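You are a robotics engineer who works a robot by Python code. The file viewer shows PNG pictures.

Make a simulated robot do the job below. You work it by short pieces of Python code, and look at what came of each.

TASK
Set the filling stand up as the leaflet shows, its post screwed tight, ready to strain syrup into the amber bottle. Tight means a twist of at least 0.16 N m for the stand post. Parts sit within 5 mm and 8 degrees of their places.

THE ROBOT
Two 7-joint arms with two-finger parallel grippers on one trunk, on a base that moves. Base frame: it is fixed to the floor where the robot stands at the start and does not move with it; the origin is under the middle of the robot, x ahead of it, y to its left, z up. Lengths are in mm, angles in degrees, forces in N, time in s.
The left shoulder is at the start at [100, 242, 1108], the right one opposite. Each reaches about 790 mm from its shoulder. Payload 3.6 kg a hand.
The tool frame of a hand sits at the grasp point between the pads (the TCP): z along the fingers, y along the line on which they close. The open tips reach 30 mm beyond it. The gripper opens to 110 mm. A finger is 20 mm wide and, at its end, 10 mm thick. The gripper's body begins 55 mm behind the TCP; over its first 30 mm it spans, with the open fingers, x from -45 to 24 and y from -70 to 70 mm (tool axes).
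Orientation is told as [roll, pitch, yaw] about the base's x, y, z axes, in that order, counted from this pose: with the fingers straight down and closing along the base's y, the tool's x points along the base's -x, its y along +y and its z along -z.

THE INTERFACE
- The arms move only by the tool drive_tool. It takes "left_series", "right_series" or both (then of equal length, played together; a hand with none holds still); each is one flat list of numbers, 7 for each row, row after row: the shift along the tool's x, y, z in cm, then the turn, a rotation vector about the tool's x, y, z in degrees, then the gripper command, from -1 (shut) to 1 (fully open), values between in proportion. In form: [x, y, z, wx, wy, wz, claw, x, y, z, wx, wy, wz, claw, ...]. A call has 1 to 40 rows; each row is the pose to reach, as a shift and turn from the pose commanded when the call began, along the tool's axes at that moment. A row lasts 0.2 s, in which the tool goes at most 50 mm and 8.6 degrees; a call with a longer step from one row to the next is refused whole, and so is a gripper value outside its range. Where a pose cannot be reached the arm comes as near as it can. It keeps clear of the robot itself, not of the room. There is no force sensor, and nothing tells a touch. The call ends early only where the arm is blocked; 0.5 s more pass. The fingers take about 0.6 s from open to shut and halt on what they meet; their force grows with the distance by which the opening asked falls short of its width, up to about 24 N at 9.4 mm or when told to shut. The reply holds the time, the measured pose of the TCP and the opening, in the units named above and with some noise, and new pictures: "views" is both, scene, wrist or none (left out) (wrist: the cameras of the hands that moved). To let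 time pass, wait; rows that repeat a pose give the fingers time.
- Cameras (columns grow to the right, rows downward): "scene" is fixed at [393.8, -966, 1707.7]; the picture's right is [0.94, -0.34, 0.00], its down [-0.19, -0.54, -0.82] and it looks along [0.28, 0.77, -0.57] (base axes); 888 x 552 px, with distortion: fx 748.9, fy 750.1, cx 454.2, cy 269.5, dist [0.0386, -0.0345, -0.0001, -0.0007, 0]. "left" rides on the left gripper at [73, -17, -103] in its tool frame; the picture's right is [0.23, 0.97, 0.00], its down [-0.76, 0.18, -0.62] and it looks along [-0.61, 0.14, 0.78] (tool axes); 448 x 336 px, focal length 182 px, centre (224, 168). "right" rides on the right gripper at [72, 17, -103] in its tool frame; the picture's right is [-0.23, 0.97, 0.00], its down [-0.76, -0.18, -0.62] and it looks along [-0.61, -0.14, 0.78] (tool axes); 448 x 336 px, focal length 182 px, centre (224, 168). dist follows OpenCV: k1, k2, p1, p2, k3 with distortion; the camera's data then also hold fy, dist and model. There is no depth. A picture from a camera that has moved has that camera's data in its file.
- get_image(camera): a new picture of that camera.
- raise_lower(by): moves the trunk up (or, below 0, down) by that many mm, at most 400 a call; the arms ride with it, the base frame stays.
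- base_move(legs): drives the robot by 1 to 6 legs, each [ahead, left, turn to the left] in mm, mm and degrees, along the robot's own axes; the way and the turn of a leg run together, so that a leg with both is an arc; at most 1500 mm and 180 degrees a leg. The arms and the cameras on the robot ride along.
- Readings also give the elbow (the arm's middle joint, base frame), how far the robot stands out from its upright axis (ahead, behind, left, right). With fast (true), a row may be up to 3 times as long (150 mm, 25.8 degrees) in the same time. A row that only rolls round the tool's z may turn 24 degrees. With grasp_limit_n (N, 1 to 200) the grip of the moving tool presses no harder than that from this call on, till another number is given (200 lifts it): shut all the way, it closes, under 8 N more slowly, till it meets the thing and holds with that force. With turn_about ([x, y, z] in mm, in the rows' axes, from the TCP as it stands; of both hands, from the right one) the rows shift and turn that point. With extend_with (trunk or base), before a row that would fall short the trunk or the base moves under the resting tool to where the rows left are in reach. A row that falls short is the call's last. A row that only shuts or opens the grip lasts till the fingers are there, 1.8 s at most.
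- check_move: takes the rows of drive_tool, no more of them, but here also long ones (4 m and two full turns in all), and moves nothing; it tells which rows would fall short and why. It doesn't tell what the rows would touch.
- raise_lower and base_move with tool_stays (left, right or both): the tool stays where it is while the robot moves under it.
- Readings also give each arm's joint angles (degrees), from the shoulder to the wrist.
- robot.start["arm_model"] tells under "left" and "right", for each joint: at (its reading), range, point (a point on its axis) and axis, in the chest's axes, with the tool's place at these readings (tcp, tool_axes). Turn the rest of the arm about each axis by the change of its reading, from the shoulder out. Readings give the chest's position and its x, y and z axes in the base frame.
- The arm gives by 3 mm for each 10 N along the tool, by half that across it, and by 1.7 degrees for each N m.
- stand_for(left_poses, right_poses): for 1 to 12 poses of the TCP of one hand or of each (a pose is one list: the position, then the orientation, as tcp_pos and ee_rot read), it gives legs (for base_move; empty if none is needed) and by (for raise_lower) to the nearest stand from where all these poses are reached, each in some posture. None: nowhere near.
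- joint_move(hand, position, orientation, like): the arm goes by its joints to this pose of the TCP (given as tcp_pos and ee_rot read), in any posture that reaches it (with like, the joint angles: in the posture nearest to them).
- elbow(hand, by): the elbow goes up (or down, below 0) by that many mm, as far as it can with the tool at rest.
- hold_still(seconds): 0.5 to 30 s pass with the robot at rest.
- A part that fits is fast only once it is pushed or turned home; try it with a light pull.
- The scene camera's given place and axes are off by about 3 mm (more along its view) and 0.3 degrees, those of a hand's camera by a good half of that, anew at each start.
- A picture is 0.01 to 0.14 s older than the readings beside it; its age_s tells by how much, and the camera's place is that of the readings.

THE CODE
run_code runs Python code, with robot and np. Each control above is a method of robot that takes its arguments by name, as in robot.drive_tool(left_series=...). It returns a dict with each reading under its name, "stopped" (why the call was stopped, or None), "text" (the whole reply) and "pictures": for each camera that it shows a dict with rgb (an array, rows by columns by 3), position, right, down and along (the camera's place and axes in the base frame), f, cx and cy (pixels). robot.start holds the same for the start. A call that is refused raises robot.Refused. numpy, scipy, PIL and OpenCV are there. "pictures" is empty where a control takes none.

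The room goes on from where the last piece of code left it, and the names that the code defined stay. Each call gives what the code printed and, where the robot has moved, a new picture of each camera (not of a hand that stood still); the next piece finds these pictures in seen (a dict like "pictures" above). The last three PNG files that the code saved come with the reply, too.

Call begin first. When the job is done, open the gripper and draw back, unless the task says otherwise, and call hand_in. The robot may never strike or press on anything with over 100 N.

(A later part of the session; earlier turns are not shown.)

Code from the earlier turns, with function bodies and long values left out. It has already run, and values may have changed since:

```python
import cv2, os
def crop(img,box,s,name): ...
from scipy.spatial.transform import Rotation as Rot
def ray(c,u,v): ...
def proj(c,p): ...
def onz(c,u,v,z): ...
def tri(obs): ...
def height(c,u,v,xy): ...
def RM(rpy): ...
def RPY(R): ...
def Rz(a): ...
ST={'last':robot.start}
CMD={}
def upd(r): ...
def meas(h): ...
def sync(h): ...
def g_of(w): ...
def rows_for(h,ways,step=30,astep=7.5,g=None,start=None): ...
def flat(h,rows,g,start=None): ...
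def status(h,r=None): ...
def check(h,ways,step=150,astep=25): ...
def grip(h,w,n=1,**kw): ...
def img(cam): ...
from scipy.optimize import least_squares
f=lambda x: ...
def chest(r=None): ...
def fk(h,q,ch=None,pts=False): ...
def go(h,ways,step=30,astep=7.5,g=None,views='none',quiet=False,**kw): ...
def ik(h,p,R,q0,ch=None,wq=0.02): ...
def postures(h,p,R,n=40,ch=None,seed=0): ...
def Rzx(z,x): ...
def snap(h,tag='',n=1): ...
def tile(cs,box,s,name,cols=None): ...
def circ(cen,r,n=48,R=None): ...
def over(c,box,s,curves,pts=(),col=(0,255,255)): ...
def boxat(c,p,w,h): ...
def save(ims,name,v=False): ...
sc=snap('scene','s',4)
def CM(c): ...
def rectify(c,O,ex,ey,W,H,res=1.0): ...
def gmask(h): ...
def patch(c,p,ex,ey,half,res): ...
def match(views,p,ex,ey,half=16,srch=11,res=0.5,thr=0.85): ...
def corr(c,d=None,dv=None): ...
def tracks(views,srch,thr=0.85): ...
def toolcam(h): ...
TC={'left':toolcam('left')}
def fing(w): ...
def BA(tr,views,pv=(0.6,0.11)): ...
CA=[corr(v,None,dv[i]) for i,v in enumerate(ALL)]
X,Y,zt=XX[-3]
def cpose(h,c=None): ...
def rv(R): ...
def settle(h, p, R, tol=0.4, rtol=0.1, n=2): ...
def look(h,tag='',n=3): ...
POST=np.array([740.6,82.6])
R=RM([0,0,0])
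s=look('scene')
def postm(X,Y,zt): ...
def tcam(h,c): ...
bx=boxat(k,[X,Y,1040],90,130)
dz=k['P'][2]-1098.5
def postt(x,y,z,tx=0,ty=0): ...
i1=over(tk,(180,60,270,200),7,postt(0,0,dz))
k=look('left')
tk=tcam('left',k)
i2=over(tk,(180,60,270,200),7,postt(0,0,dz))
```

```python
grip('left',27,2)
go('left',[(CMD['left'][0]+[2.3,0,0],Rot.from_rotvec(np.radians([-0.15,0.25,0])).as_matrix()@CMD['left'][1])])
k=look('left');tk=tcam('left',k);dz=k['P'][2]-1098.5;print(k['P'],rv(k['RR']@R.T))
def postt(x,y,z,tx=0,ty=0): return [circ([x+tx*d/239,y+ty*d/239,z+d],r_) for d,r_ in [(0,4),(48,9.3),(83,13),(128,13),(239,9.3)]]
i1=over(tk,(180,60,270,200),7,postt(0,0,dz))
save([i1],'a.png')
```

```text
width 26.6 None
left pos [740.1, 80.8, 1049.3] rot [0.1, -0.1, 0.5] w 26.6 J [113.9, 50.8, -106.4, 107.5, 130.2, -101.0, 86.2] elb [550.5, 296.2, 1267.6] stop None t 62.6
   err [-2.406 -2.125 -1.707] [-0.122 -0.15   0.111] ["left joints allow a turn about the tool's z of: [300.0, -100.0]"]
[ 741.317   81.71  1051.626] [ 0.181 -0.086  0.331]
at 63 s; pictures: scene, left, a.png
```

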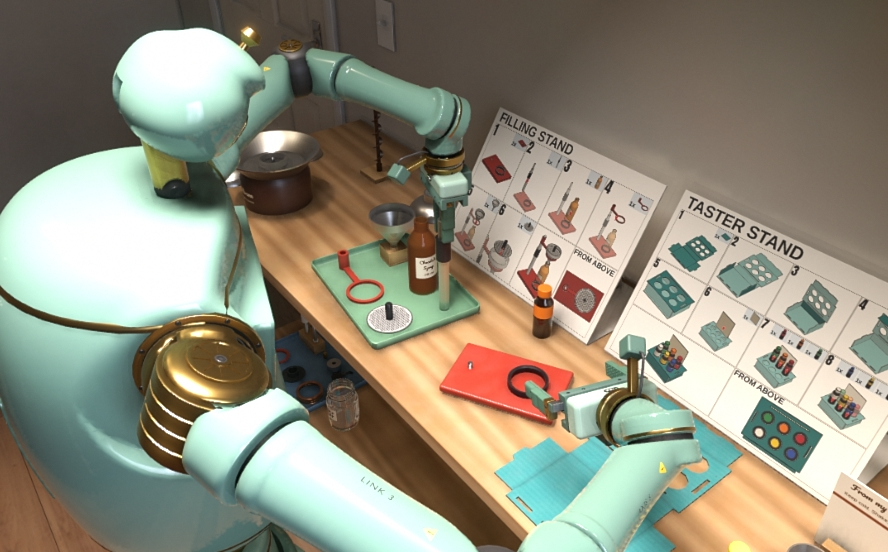

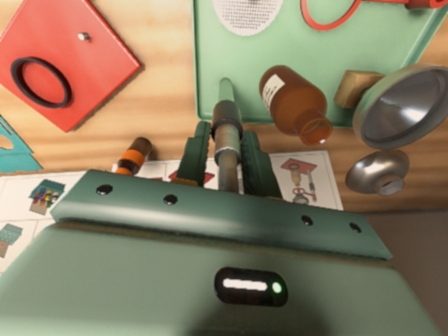

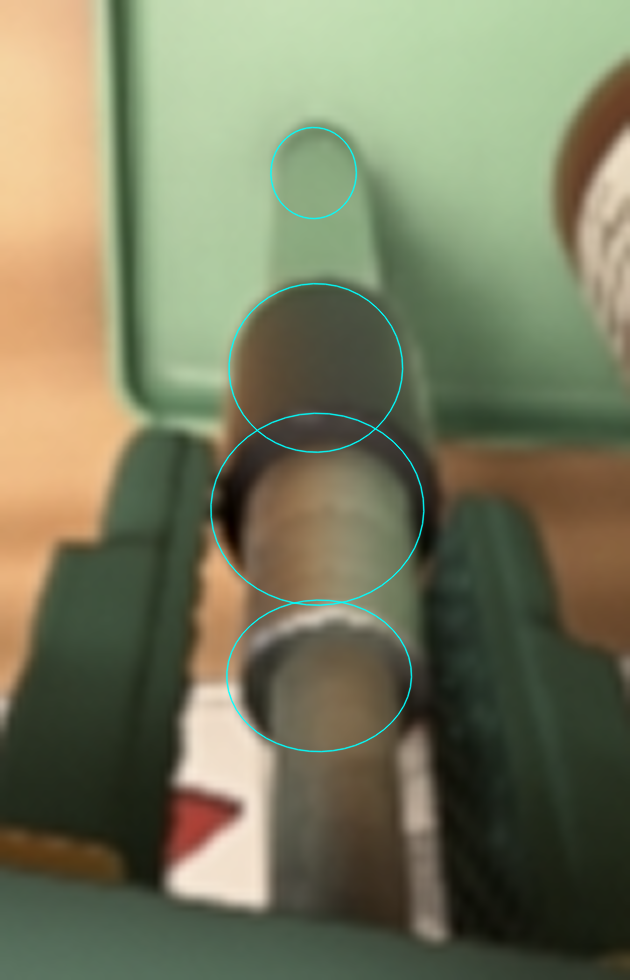

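```python
go('left',[(CMD['left'][0]+[0,1.0,0],CMD['left'][1])],quiet=True)
grip('left',0,1,grasp_limit_n=6)
grip('left',0,2,grasp_limit_n=200)
k=look('left');tk=tcam('left',k);print(k['P'],rv(k['RR']@R.T))
i1=over(tk,(180,60,270,200),7,postt(0,0,dz))
go('left',[(CMD['left'][0]+[0,0,10],CMD['left'][1]),(CMD['left'][0]+[0,0,75],CMD['left'][1])],step=10)
k=look('left');tk=tcam('left',k);print(k['P'],rv(k['RR']@R.T))
i2=over(tk,(180,60,270,200),7,postt(0,0,dz));save([i1,i2],'a.png')
```

```text
width 18.5 None
width 18.5 None
[ 741.609   81.76  1051.472] [0.136 0.025 0.356]
left pos [742.3, 82.5, 1125.7] rot [0.1, 0.2, 0.5] w 18.3 J [123.7, 49.4, -105.9, 103.8, 143.3, -110.3, 88.1] elb [542.2, 293.5, 1305.0] stop None t 67.9
   err [-0.206 -1.425 -0.307] [-0.125  0.15   0.111] ["left joints allow a turn about the tool's z of: [300.0, -110.0]"]
[ 743.283   83.527 1124.548] [0.049 0.022 0.456]
at 68 s; pictures: scene, left, a.png
```

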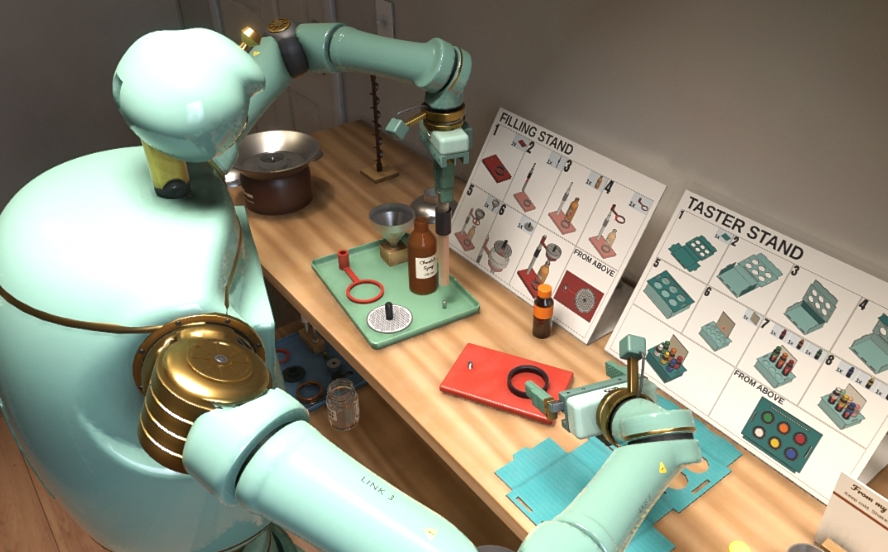

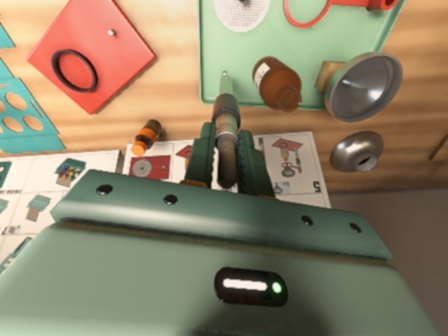

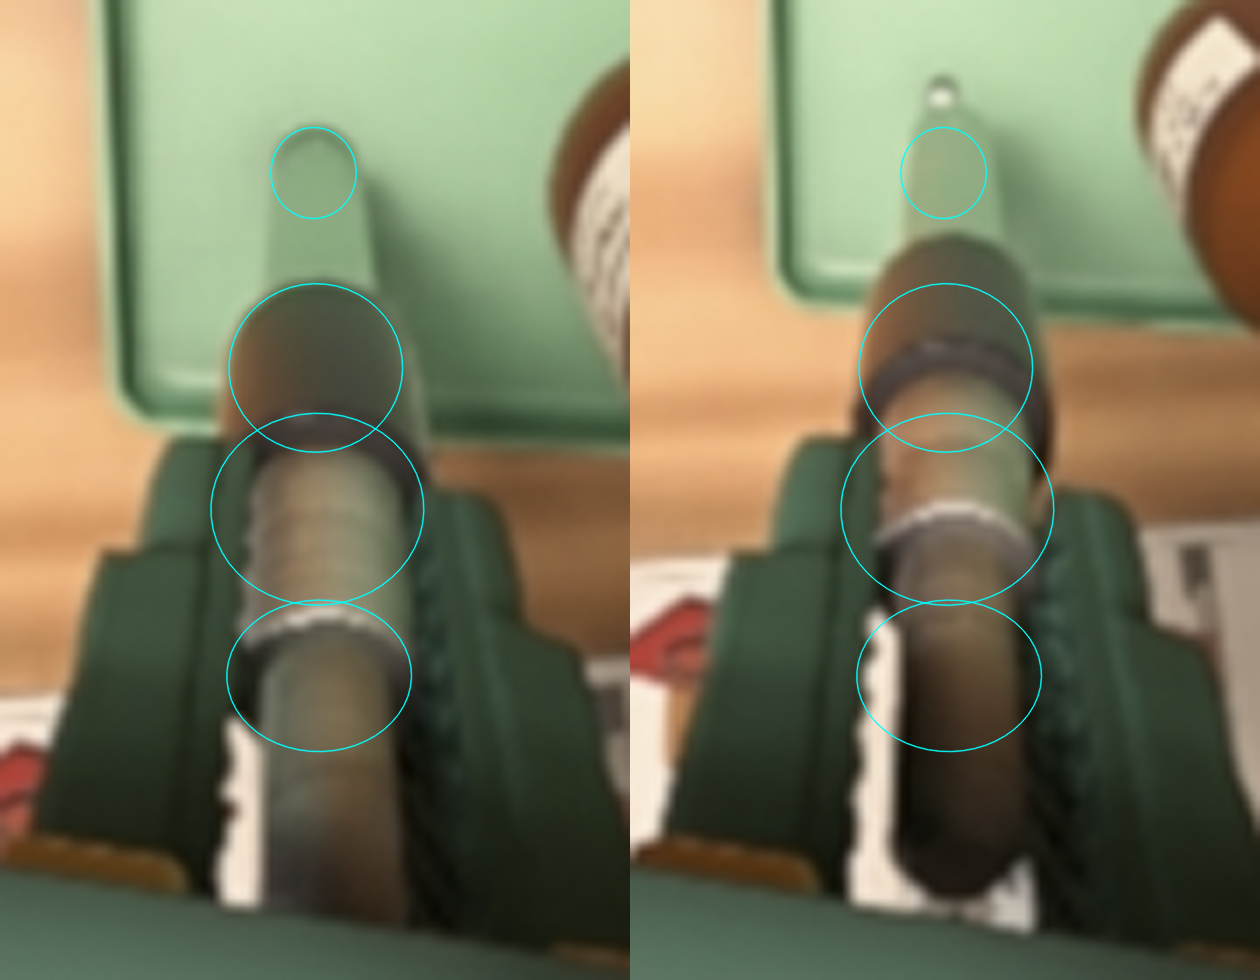

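```python
def quick(h,n=1):
    cs_=[img(h) for i in range(n)];c=dict(cs_[0]);c['hand']=h
    c['rgb']=np.mean([x['rgb'].astype(float) for x in cs_],0).round().astype(np.uint8)
    o=corr(c);o['raw']=c
    if h!='scene': o['P'],o['RR']=cpose(h,c)
    return o
k2=quick('left');s=quick('scene',2);r_=quick('right')
def postm(X,Y,zt): return [circ([X,Y,zt-d],r_) for d,r_ in [(0,4),(48,9.3),(83,13),(128,13),(239,9.3)]]
i3=over(tcam('left',k2),(180,60,270,200),7,postt(0,0,dz+24))
i4=over(s,boxat(s,[X,Y,980],90,140),7,postm(743,83,1124.5-dz-24)+[circ([740.6,82.6,859.5],4)])
save([i3,i4],'a.png');print(dz,ST['last']['text'])
```

```text
-46.873637537376 clock: 68.4
left_tcp_pos: [742.8, 82.8, 1125.6]
left_ee_rot: [0.1, 0.2, 0.5]
left_width: 18.3
left_joint angles: [123.7, 49.4, -105.9, 103.7, 143.3, -110.3, 88.0]
left_elbow: [542.2, 293.5, 1305.0]
right_tcp_pos: [789.9, -329.5, 1020.5]
right_ee_rot: [-0.5, 67.5, -90.5]
right_width: 110.2
right_joint angles: [72.8, 52.7, -75.9, 87.5, -55.4, 66.1, -99.9]
right_elbow: [538.4, -641.0, 1129.6]
trunk travel left (down, up): [-325.0, 438.0]
robot x, y, heading: [274.8, -163.1, 0.2]
stands out: [585.0, 320.0, 532.0, 543.0]
chest position: [321.2, -168.9, 1214.5]
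chest axes: [[0.9922, 0.0041, -0.1247], [-0.0041, 1.0, 0.0], [0.1247, 0.0006, 0.9922]]
at 68 s; pictures: a.png
```

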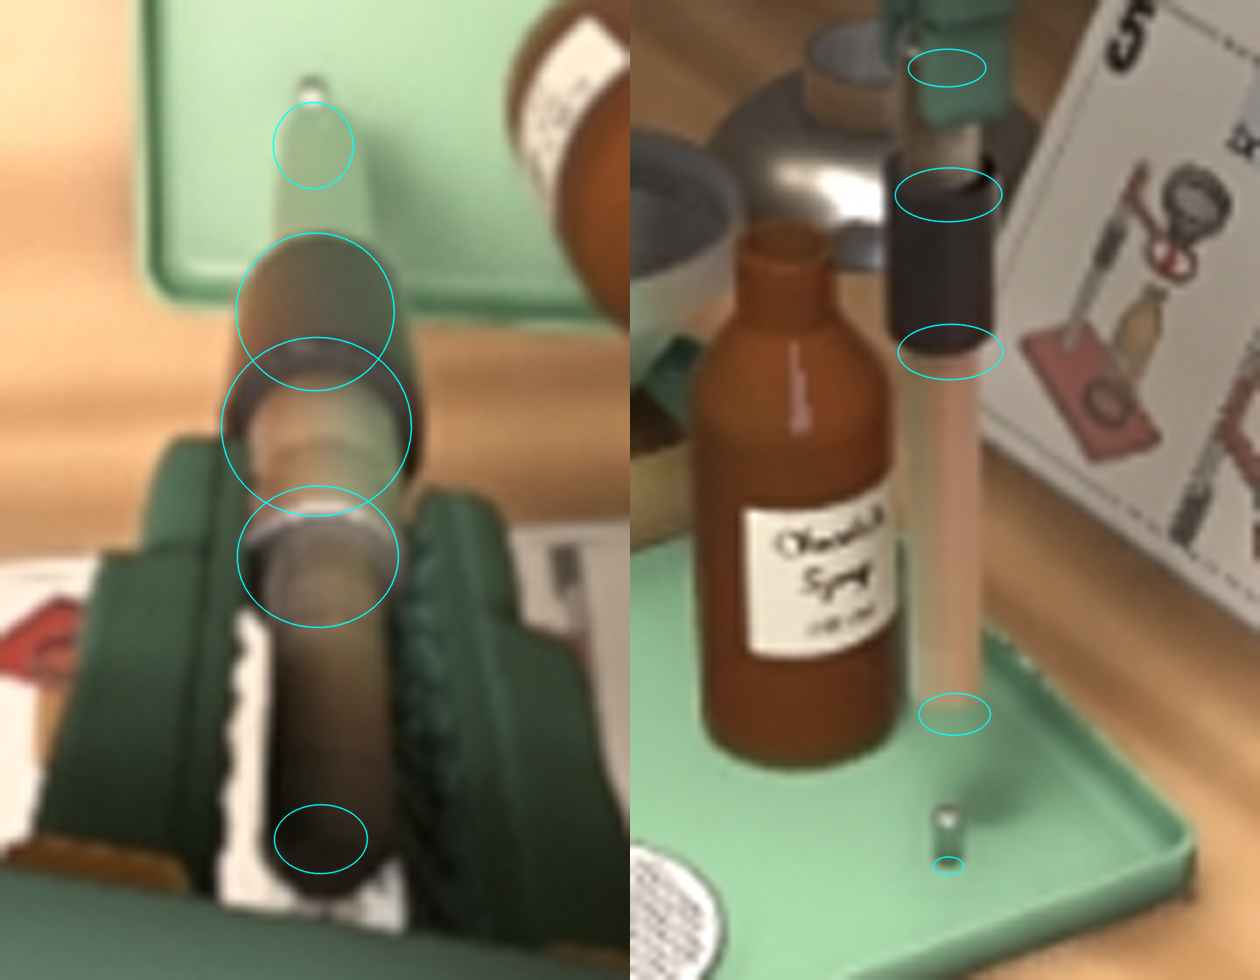

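```python
def mv(h,d,step=5,**kw): return go(h,[(CMD[h][0]+np.array(d,float),CMD[h][1])],step=step,**kw)
mv('left',[0,0,-34],3)
k2=quick('left');s=quick('scene',3)
i3=over(tcam('left',k2),(180,60,270,200),7,postt(0,0,dz+17.5))
i4=over(s,boxat(s,[X,Y,885],45,70),14,[circ([740.6,82.6,859.5],3.5),circ([740.6,82.6,881],9.3)])
save([i3,i4],'a.png');print(k2['P'])
```

```text
left pos [742.5, 83.3, 1092.9] rot [0.1, 0.1, 0.5] w 18.3 J [119.3, 50.2, -105.9, 105.5, 137.6, -106.3, 87.0] elb [547.8, 296.4, 1285.8] stop None t 71.2
   err [-0.006 -0.625  0.893] [-0.124  0.05   0.111] ["left joints allow a turn about the tool's z of: [300.0, -110.0]"]
[ 743.391   83.319 1091.1  ]
at 71 s; pictures: scene, left, a.png
```

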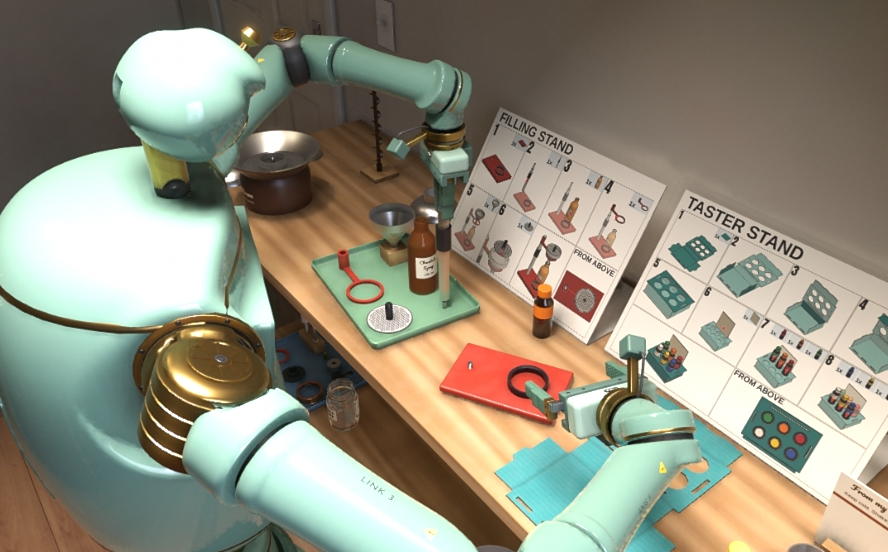

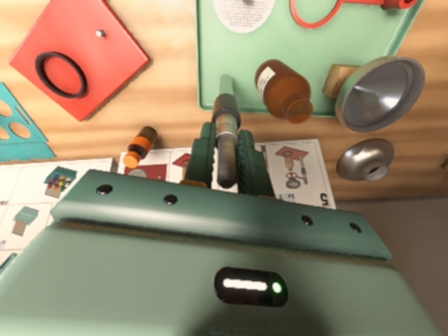

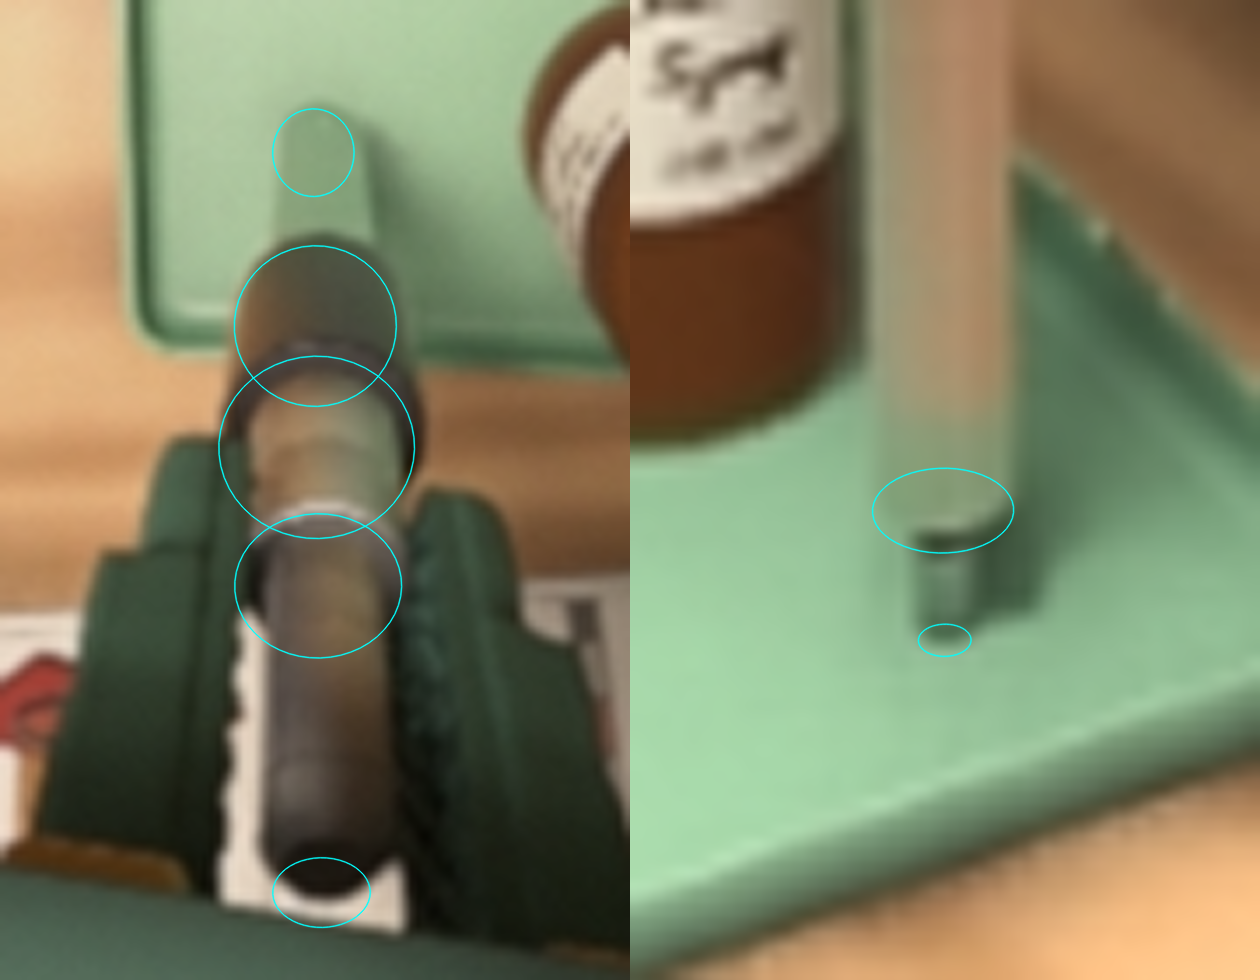

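```python
s=quick('scene',4)
box=(305,190,490,355)
A=sc['rgb'][box[1]:box[3],box[0]:box[2]].astype(float);B=s['rgb'][box[1]:box[3],box[0]:box[2]].astype(float)
B2=B*A.mean((0,1))/B.mean((0,1))
D=np.clip(128+2*(B2-A),0,255).astype(np.uint8)
save([cv2.resize(x.astype(np.uint8),None,fx=4,fy=4,interpolation=cv2.INTER_CUBIC) for x in (B,D)],'a.png')
```

```text
at 71 s; pictures: a.png
```

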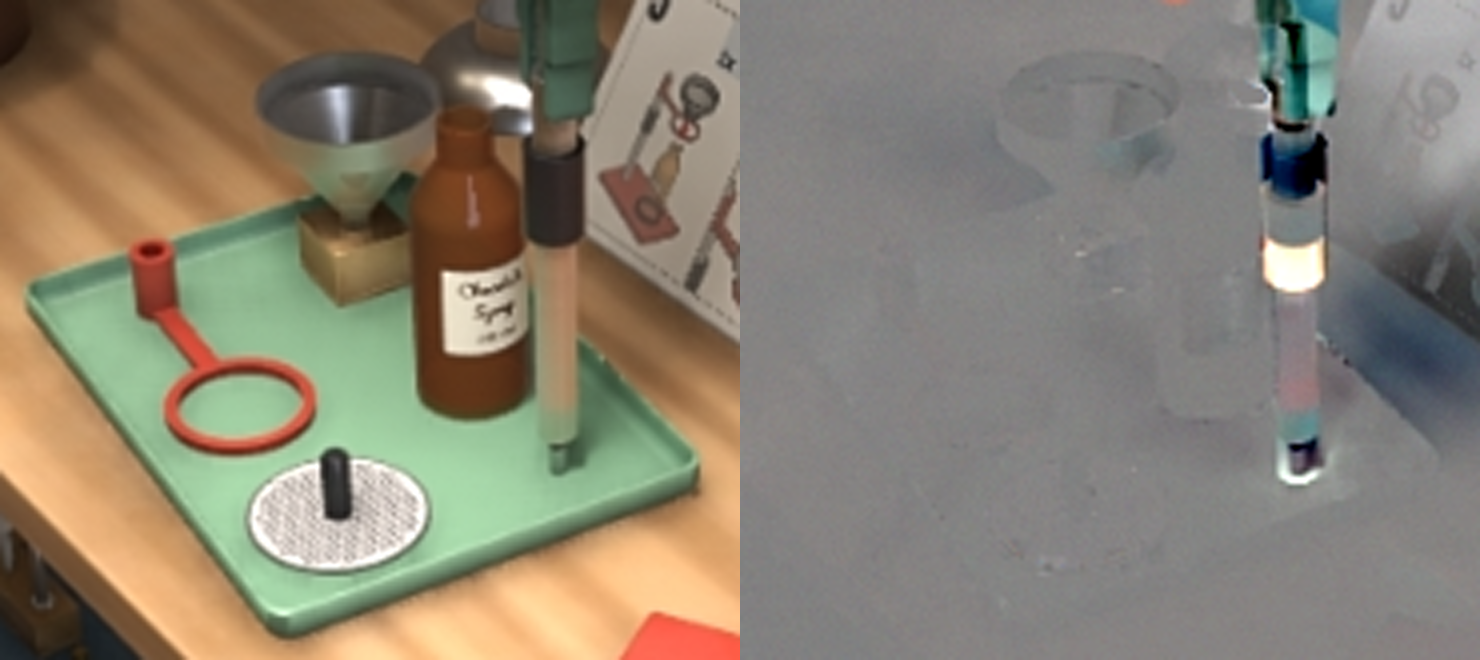

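```python
def shoulder_v(c):
    # sub-pixel row of the black grip's lower edge and the upper edge in the left picture
    g=c['rgb'].astype(float).mean(2)[:,223:228].mean(1)
    d=np.diff(g); i=np.argmin(d[85:108])+85
    o=0.5*(d[i-1]-d[i+1])/(d[i-1]-2*d[i]+d[i+1]); v=i+1+o
    tk=corr(TC['left']);zs=np.linspace(60,125,200)
    vs=[proj(tk,[12.7,-3,z])[0][1] for z in zs]
    return float(np.interp(v,vs[::-1],zs[::-1]))
def rep(h='left'):
    k=quick(h);r=ST['last']
    print('cmd z %.1f'%CMD[h][0][2],'read err',meas(h)[0]-CMD[h][0],'cam err',k['P']-CMD[h][0],'rot',rv(k['RR']@CMD[h][1].T),'w',r[h+'_width'],'grip end %.1f'%shoulder_v(k),'t',r['clock'])
    return k
rep()
for i in range(7):
    mv('left',[0,0,-4],2,quiet=True);k=rep()
s=quick('scene',3)
save([over(tcam('left',k),(180,60,270,200),7,postt(0,0,dz+17.5)),over(s,boxat(s,[X,Y,885],45,70),14,[circ([740.6,82.6,859.5],9.3)])],'a.png')
```

```text
cmd z 1092.0 read err [-0.006 -0.625  0.893] cam err [ 0.886 -0.606 -0.907] rot [-0.079  0.034  0.003] w 18.3 grip end 104.9 t 71.2
cmd z 1088.0 read err [ 0.994 -0.025 -1.107] cam err [ 0.702  0.345 -0.104] rot [-0.124  0.02   0.028] w 18.3 grip end 104.8 t 71.9
cmd z 1084.0 read err [ 0.494 -1.325  2.993] cam err [ 1.064 -0.624  2.48 ] rot [ 0.047 -0.003 -0.034] w 18.3 grip end 104.8 t 72.6
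cmd z 1080.0 read err [ 0.394 -2.425  7.093] cam err [ 0.195 -0.726  6.811] rot [-0.    -0.197  0.032] w 18.3 grip end 105.1 t 73.5
cmd z 1076.0 read err [ 1.494 -1.325  6.893] cam err [ 0.974 -0.851  7.809] rot [ 0.14  -0.397 -0.029] w 18.4 grip end 103.2 t 74.4
cmd z 1072.0 read err [-1.106 -1.625  8.593] cam err [ 0.511 -2.068  9.715] rot [ 0.039 -0.427  0.022] w 18.9 grip end 99.6 t 75.1
cmd z 1068.0 read err [ 0.894 -1.125  8.593] cam err [ 1.085 -0.744  8.806] rot [ 0.234 -0.45  -0.079] w 18.9 grip end 95.5 t 75.9
cmd z 1064.0 read err [-0.306 -1.525 11.293] cam err [-0.879 -3.148 11.545] rot [ 0.413 -0.592 -0.021] w 17.9 grip end 94.4 t 76.5
at 77 s; pictures: scene, left, a.png
```

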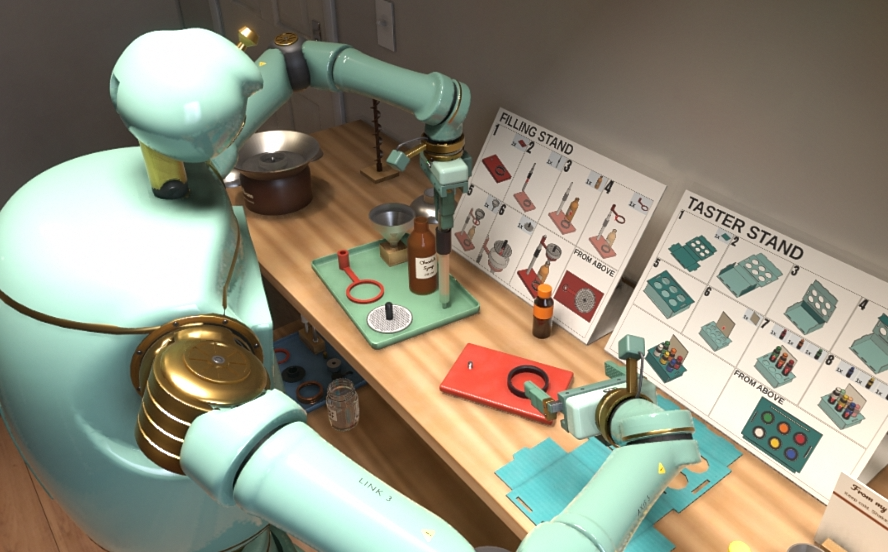

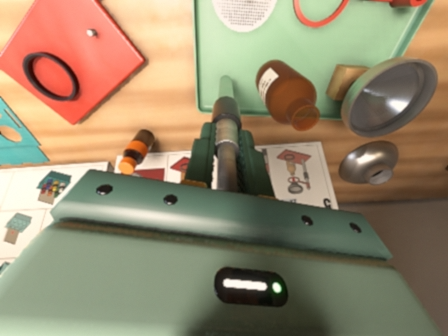

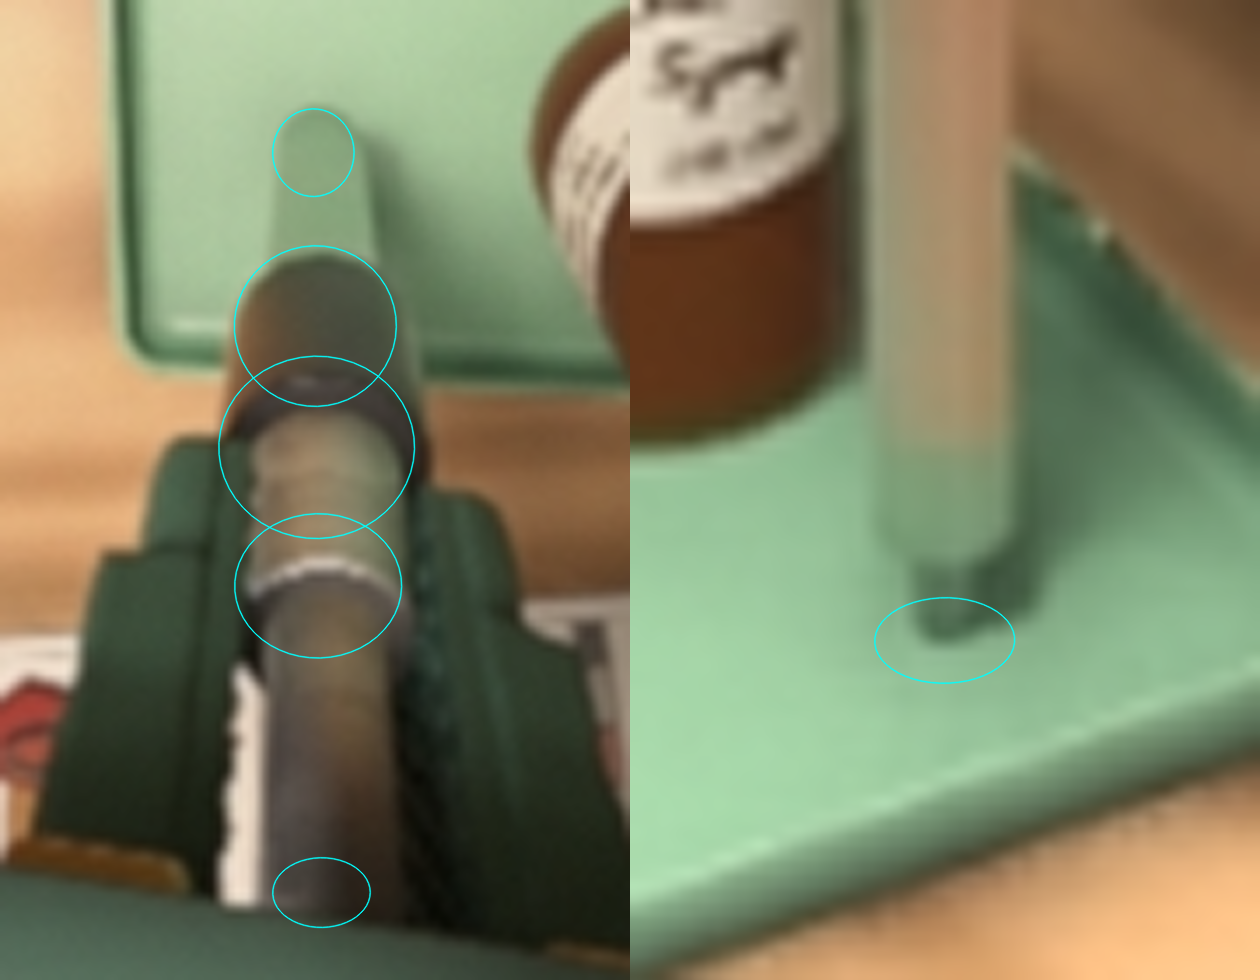

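```python
mv('left',[0,0,20],4,quiet=True);k=rep()
go('left',[([742.5,83,1125],CMD['left'][1])],step=8,quiet=True);k=rep()
go('left',[([723.5,-99.5,1125],RM([0,0,0]))],step=15);k=rep()
k=look('left');r_=look('right');s=look('scene')
save([over(tcam('left',k),(180,50,270,200),7,postt(0,0,dz+9)),over(s,boxat(s,[723.5,-99.5,920],63,105),10,[circ([723.5,-99.5,885],4)])],'a.png')
```

```text
cmd z 1084.0 read err [ 0.294 -0.925 -0.507] cam err [-0.86   0.106 -0.57 ] rot [-0.195  0.056  0.02 ] w 18.0 grip end 94.4 t 77.9
cmd z 1125.0 read err [0.3 0.8 0.4] cam err [-0.186  1.003 -0.973] rot [-0.132  0.079 -0.012] w 18.0 grip end 94.5 t 79.5
left pos [721.6, -100.4, 1125.5] rot [-0.3, -0.1, 0.0] w 18.0 J [123.2, 22.7, -103.6, 99.6, 143.9, -99.8, 103.2] elb [610.5, 167.2, 1338.5] stop None t 82.6
   err [-1.9 -0.9  0.5] [-0.3 -0.1 -0. ] ["left joints allow a turn about the tool's z of: [320.0, -100.0]"]
cmd z 1125.0 read err [-1.9 -0.9  0.5] cam err [-1.441 -0.103 -0.279] rot [-0.424  0.014 -0.077] w 18.0 grip end 94.4 t 82.6
at 84 s; pictures: scene, left, a.png
```

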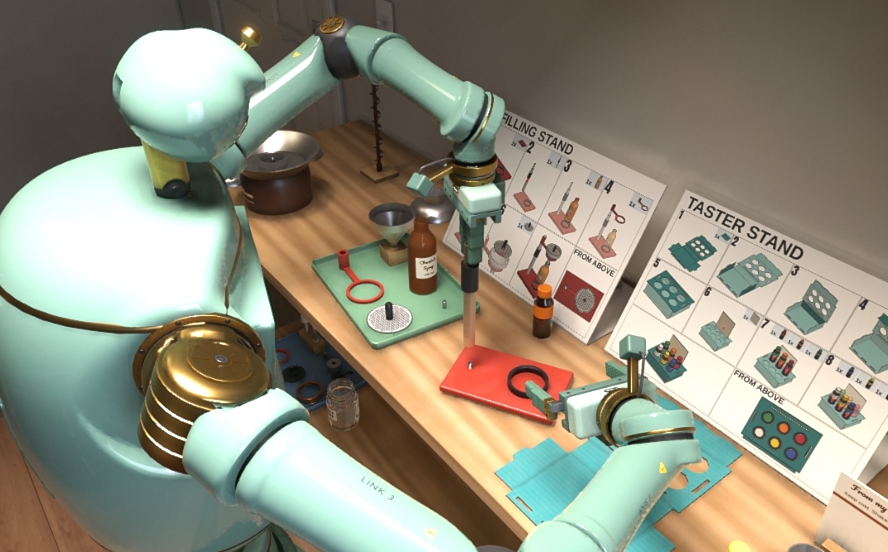

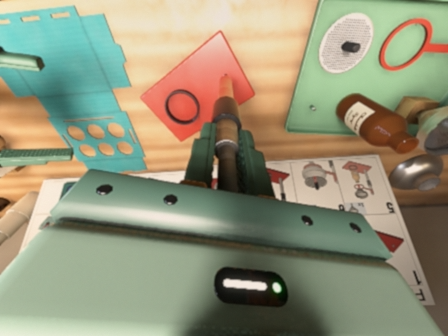

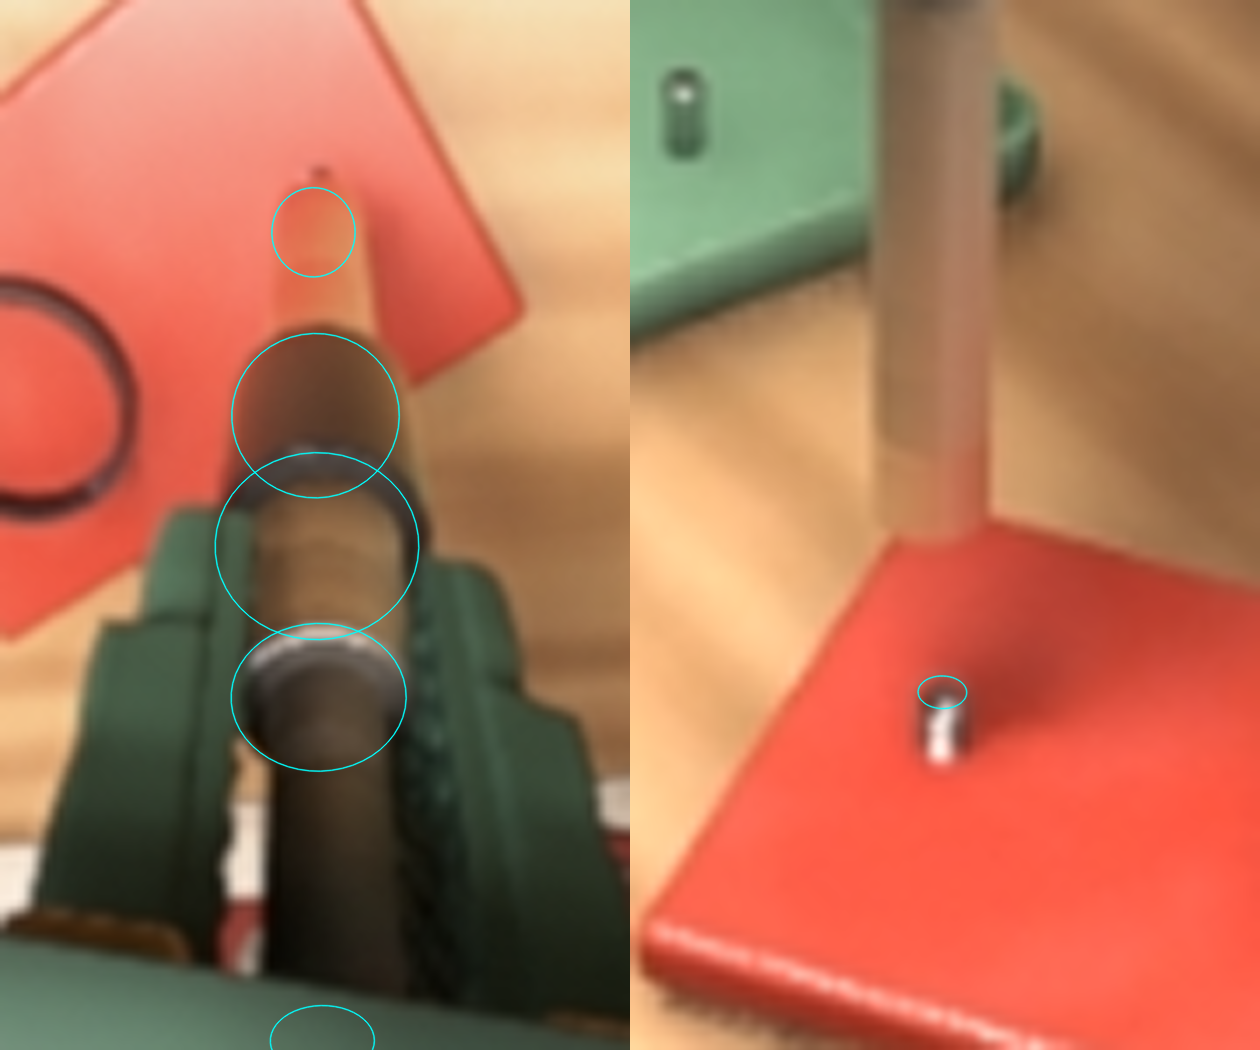

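```python
STUD=np.array([723.6,-99.6,882.])
def Raz(az,pit):
    z=[np.cos(np.radians(az))*np.cos(np.radians(pit)),np.sin(np.radians(az))*np.cos(np.radians(pit)),-np.sin(np.radians(pit))]
    return Rzx(z,[0,0,1])
def viewpose(tgt,az,pit,d,z):
    return np.array([tgt[0]-d*np.cos(np.radians(az)),tgt[1]-d*np.sin(np.radians(az)),z]),Raz(az,pit)
pA,RA=viewpose(STUD,122,22,65,925)
check('right',[(pA+[20,-60,40],RA),(pA,RA)])
r=go('right',[(pA+[20,-60,40],RA),(pA,RA)],step=20)
r0=look('right',n=4);s0=look('scene',n=4)
mv('left',[0,0,-34],6,quiet=True);rep()
r1=look('right',n=4);s1=look('scene',n=4)
save([over(x,boxat(x,STUD+[0,0,25],70,100),8,[circ(STUD,4)]) for x in (r0,r1)],'a.png')
```

```text
every row is in reach
right pos [757.8, -155.6, 926.4] rot [-0.3, 68.3, -58.2] w 110.2 J [72.2, 14.5, -85.1, 52.4, -65.4, 92.4, -129.6] elb [622.7, -458.6, 1082.5] stop None t 86.8
   err [-0.245 -0.877  1.4  ] [0.196 0.253 0.078] ["right joints allow a turn about the tool's z of: [320.0, -40.0]"]
cmd z 1091.0 read err [ 0.2  0.4 -0.1] cam err [-0.534  1.109 -2.617] rot [-0.475 -0.046 -0.073] w 18.0 grip end 94.5 t 89.4
at 90 s; pictures: scene, right, left, a.png
```

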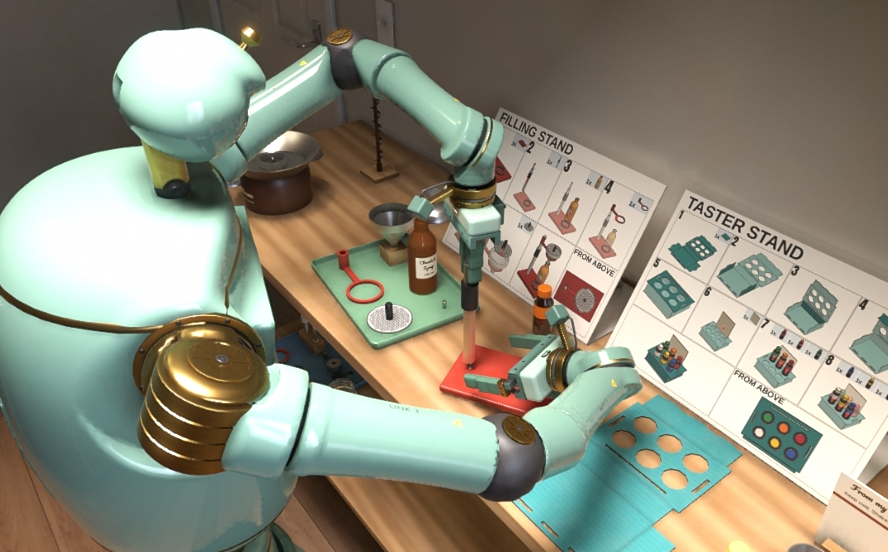

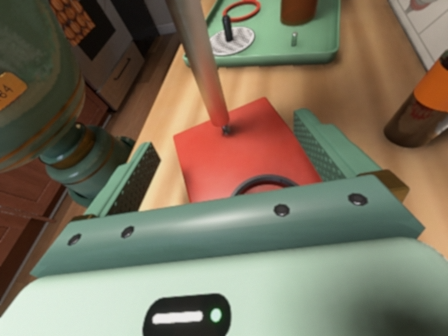

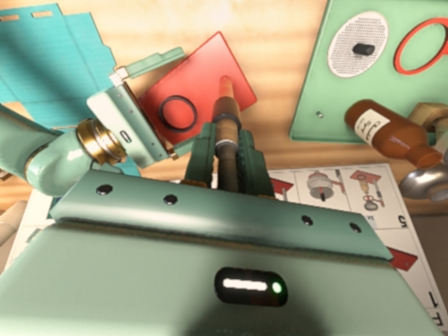

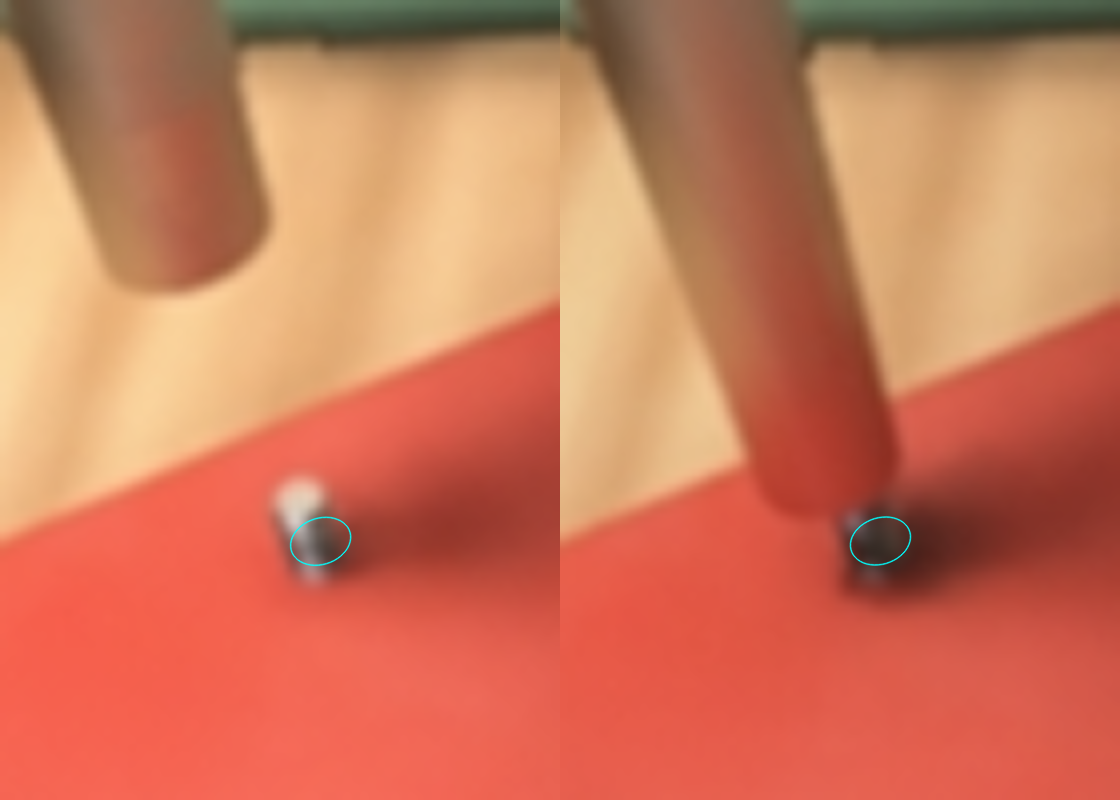

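```python
from scipy.ndimage import map_coordinates, gaussian_filter1d
def strip(c,xy,z0,z1,half=20,res=0.1,dzs=1.0):
    xy=np.array(xy[:2],float);d=xy-c['position'][:2];d/=np.linalg.norm(d);lat=np.array([d[1],-d[0],0])  # to the right, seen from the camera
    zs=np.arange(z1,z0-1e-6,-dzs);ls=np.arange(-half,half+1e-6,res)
    Pw=np.array([*xy,0])+ls[None,:,None]*lat+zs[:,None,None]*np.array([0,0,1.])
    uv=proj(c,Pw.reshape(-1,3)).reshape(len(zs),len(ls),2)-0.5
    im=np.stack([map_coordinates(c['rgb'][...,k].astype(float),[uv[...,1],uv[...,0]],order=3,mode='nearest') for k in range(3)],-1)
    return im,ls,zs,lat
def axisfit(c,xy,z0,z1,r=9.3,tol=4.0,c0=0):
    im,ls,zs,lat=strip(c,xy,z0,z1)
    g=np.linalg.norm(gaussian_filter1d(gaussian_filter1d(im,1.5,axis=0),3,axis=1,order=1),axis=2)
    out=[]
    for sg in (-1,1):
        m=np.abs(ls-c0-sg*r)<tol;e_=ls[m][g[:,m].argmax(1)]
        s=least_squares(lambda x:x[0]+x[1]*(zs-z0)-e_,[np.median(e_),0],loss='cauchy',f_scale=0.2);out.append(s.x)
    (a0,a1),(b0,b1)=out
    return dict(c=(a0+b0)/2,tilt=np.degrees((a1+b1)/2),w=b0-a0,w1=b0-a0+(b1-a1)*(z1-z0),lat=lat[:2])
def stripimg(c,xy,z0,z1,s=8,half=20):
    im,ls,zs,lat=strip(c,xy,z0,z1,half,1/s,1/s);im=np.clip(im,0,255).astype(np.uint8).copy()
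    for i,z in enumerate(zs):
        if abs(z-round(z/10)*10)<0.5/s: cv2.line(im,(0,i),(12,i),(0,255,255));cv2.putText(im,'%d'%round(z),(14,i+4),0,0.4,(0,255,255))
    im[::6,im.shape[1]//2]=(0,255,255)
    return im
bx=boxat(r0,STUD+[0,0,25],70,100)
uvR=(bx[0]+300/8,bx[1]+497/8)
print(tri([(r0,*uvR),(CA[9],702/3,168/3),(CA[10],708.5/3,241/3)]),tri([(r0,*uvR),(s0,470.6,363.3)]), onz(r0,*uvR,882),onz(r0,*uvR,885))
save([stripimg(c_,STUD,860,970) for c_ in (r0,r1,s0,s1)],'a.png')
for c_,z0 in ((r0,935),(r1,905),(s0,935),(s1,915)): print(axisfit(c_,STUD,z0,985,tol=6))
```

```text
(array([722.753, -99.641, 890.21 ]), [0.2, 0.5, 0.4]) (array([ 722.385, -100.72 ,  887.23 ]), [2.7, 2.7]) [717.47  -93.564 882.   ] [719.327 -95.802 885.   ]
{'c': np.float64(-4.0079197631317225), 'tilt': np.float64(0.5511000722862978), 'w': np.float64(18.080422309533127), 'w1': np.float64(18.086714520746025), 'lat': array([0.774, 0.633])}
{'c': np.float64(-3.351586736311053), 'tilt': np.float64(0.5039949417629653), 'w': np.float64(17.895020079552715), 'w1': np.float64(18.169240237722327), 'lat': array([0.774, 0.633])}
{'c': np.float64(-2.3731872964360488), 'tilt': np.float64(-0.3893695391714547), 'w': np.float64(18.637955450516465), 'w1': np.float64(19.47079994744137), 'lat': array([ 0.934, -0.358])}
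{'c': np.float64(-2.0887765597137844), 'tilt': np.float64(-0.46331214950842153), 'w': np.float64(18.56937765021691), 'w1': np.float64(19.37888735401393), 'lat': array([ 0.934, -0.358])}
at 90 s; pictures: a.png
```

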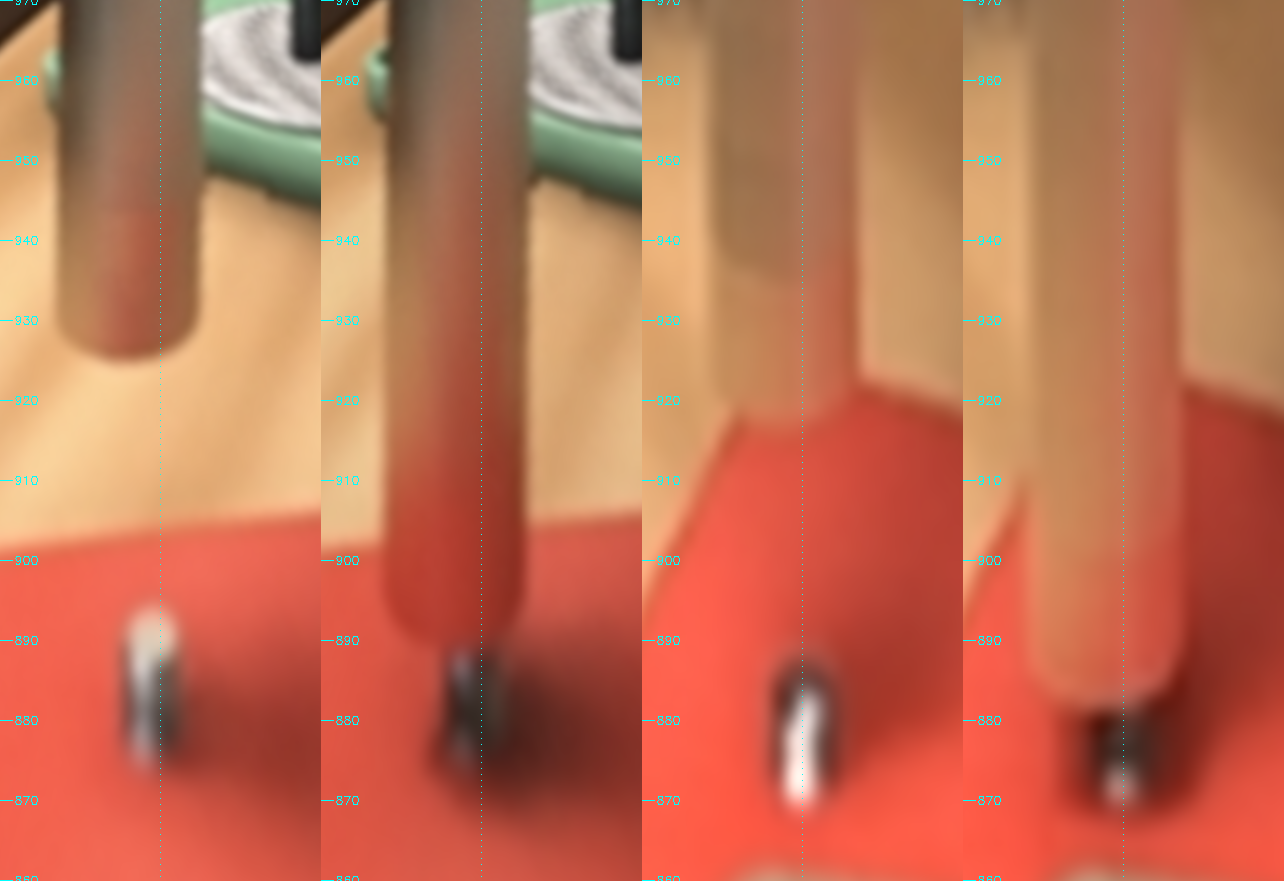

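```python
def about(h,pt,rvec=(0,0,0),d=(0,0,0),**kw):
    p,R=CMD[h];Q=Rot.from_rotvec(np.radians(rvec)).as_matrix();pt=np.array(pt,float)
    return go(h,[(pt+Q@(p-pt)+np.array(d,float),Q@R)],**kw)
SL={'right':-1.0,'scene':0.15}
def posterr(show=True,z0r=905,z0s=912):
    r1=quick('right',4);s1=quick('scene',4)
    # keep the camera pose of the reference picture: the right hand has not moved
    r1={**r0,'rgb':r1['rgb']}
    fr=axisfit(r1,STUD,z0r,985,tol=4.5,c0=-1.5);fs=axisfit(s1,STUD,z0s,985,tol=4)
    cr=fr['c']-np.radians(fr['tilt'])*(z0r-895)-SL['right'];cs_=fs['c']-np.radians(fs['tilt'])*(z0s-888)-SL['scene']
    M=np.array([fr['lat'],fs['lat']])
    e_=np.linalg.solve(M,[cr,cs_]);t_=np.linalg.solve(M,[fr['tilt'],fs['tilt']])
    print('lat r %.2f s %.2f'%(cr,cs_),'foot-stud',e_,'tilt',t_,'w',round(fr['w'],1),round(fs['w'],1))
    if show: save([stripimg(c_,STUD,860,960) for c_ in (r0,r1,s0,s1)],'a.png')
    return e_,t_
about('left',STUD+[0,0,6],[0.6,0,0],[2.6,0.6,0],quiet=True);rep()
e_,t_=posterr()
```

```text
cmd z 1091.0 read err [ 0.    -0.974 -0.59 ] cam err [ 1.133  0.606 -0.837] rot [ 0.028  0.24  -0.014] w 18.0 grip end 94.5 t 90.9
lat r -0.27 s 0.33 foot-stud [ 0.131 -0.585] tilt [-0.014  0.265] w 18.0 18.5
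at 91 s; pictures: scene, left, a.png
```

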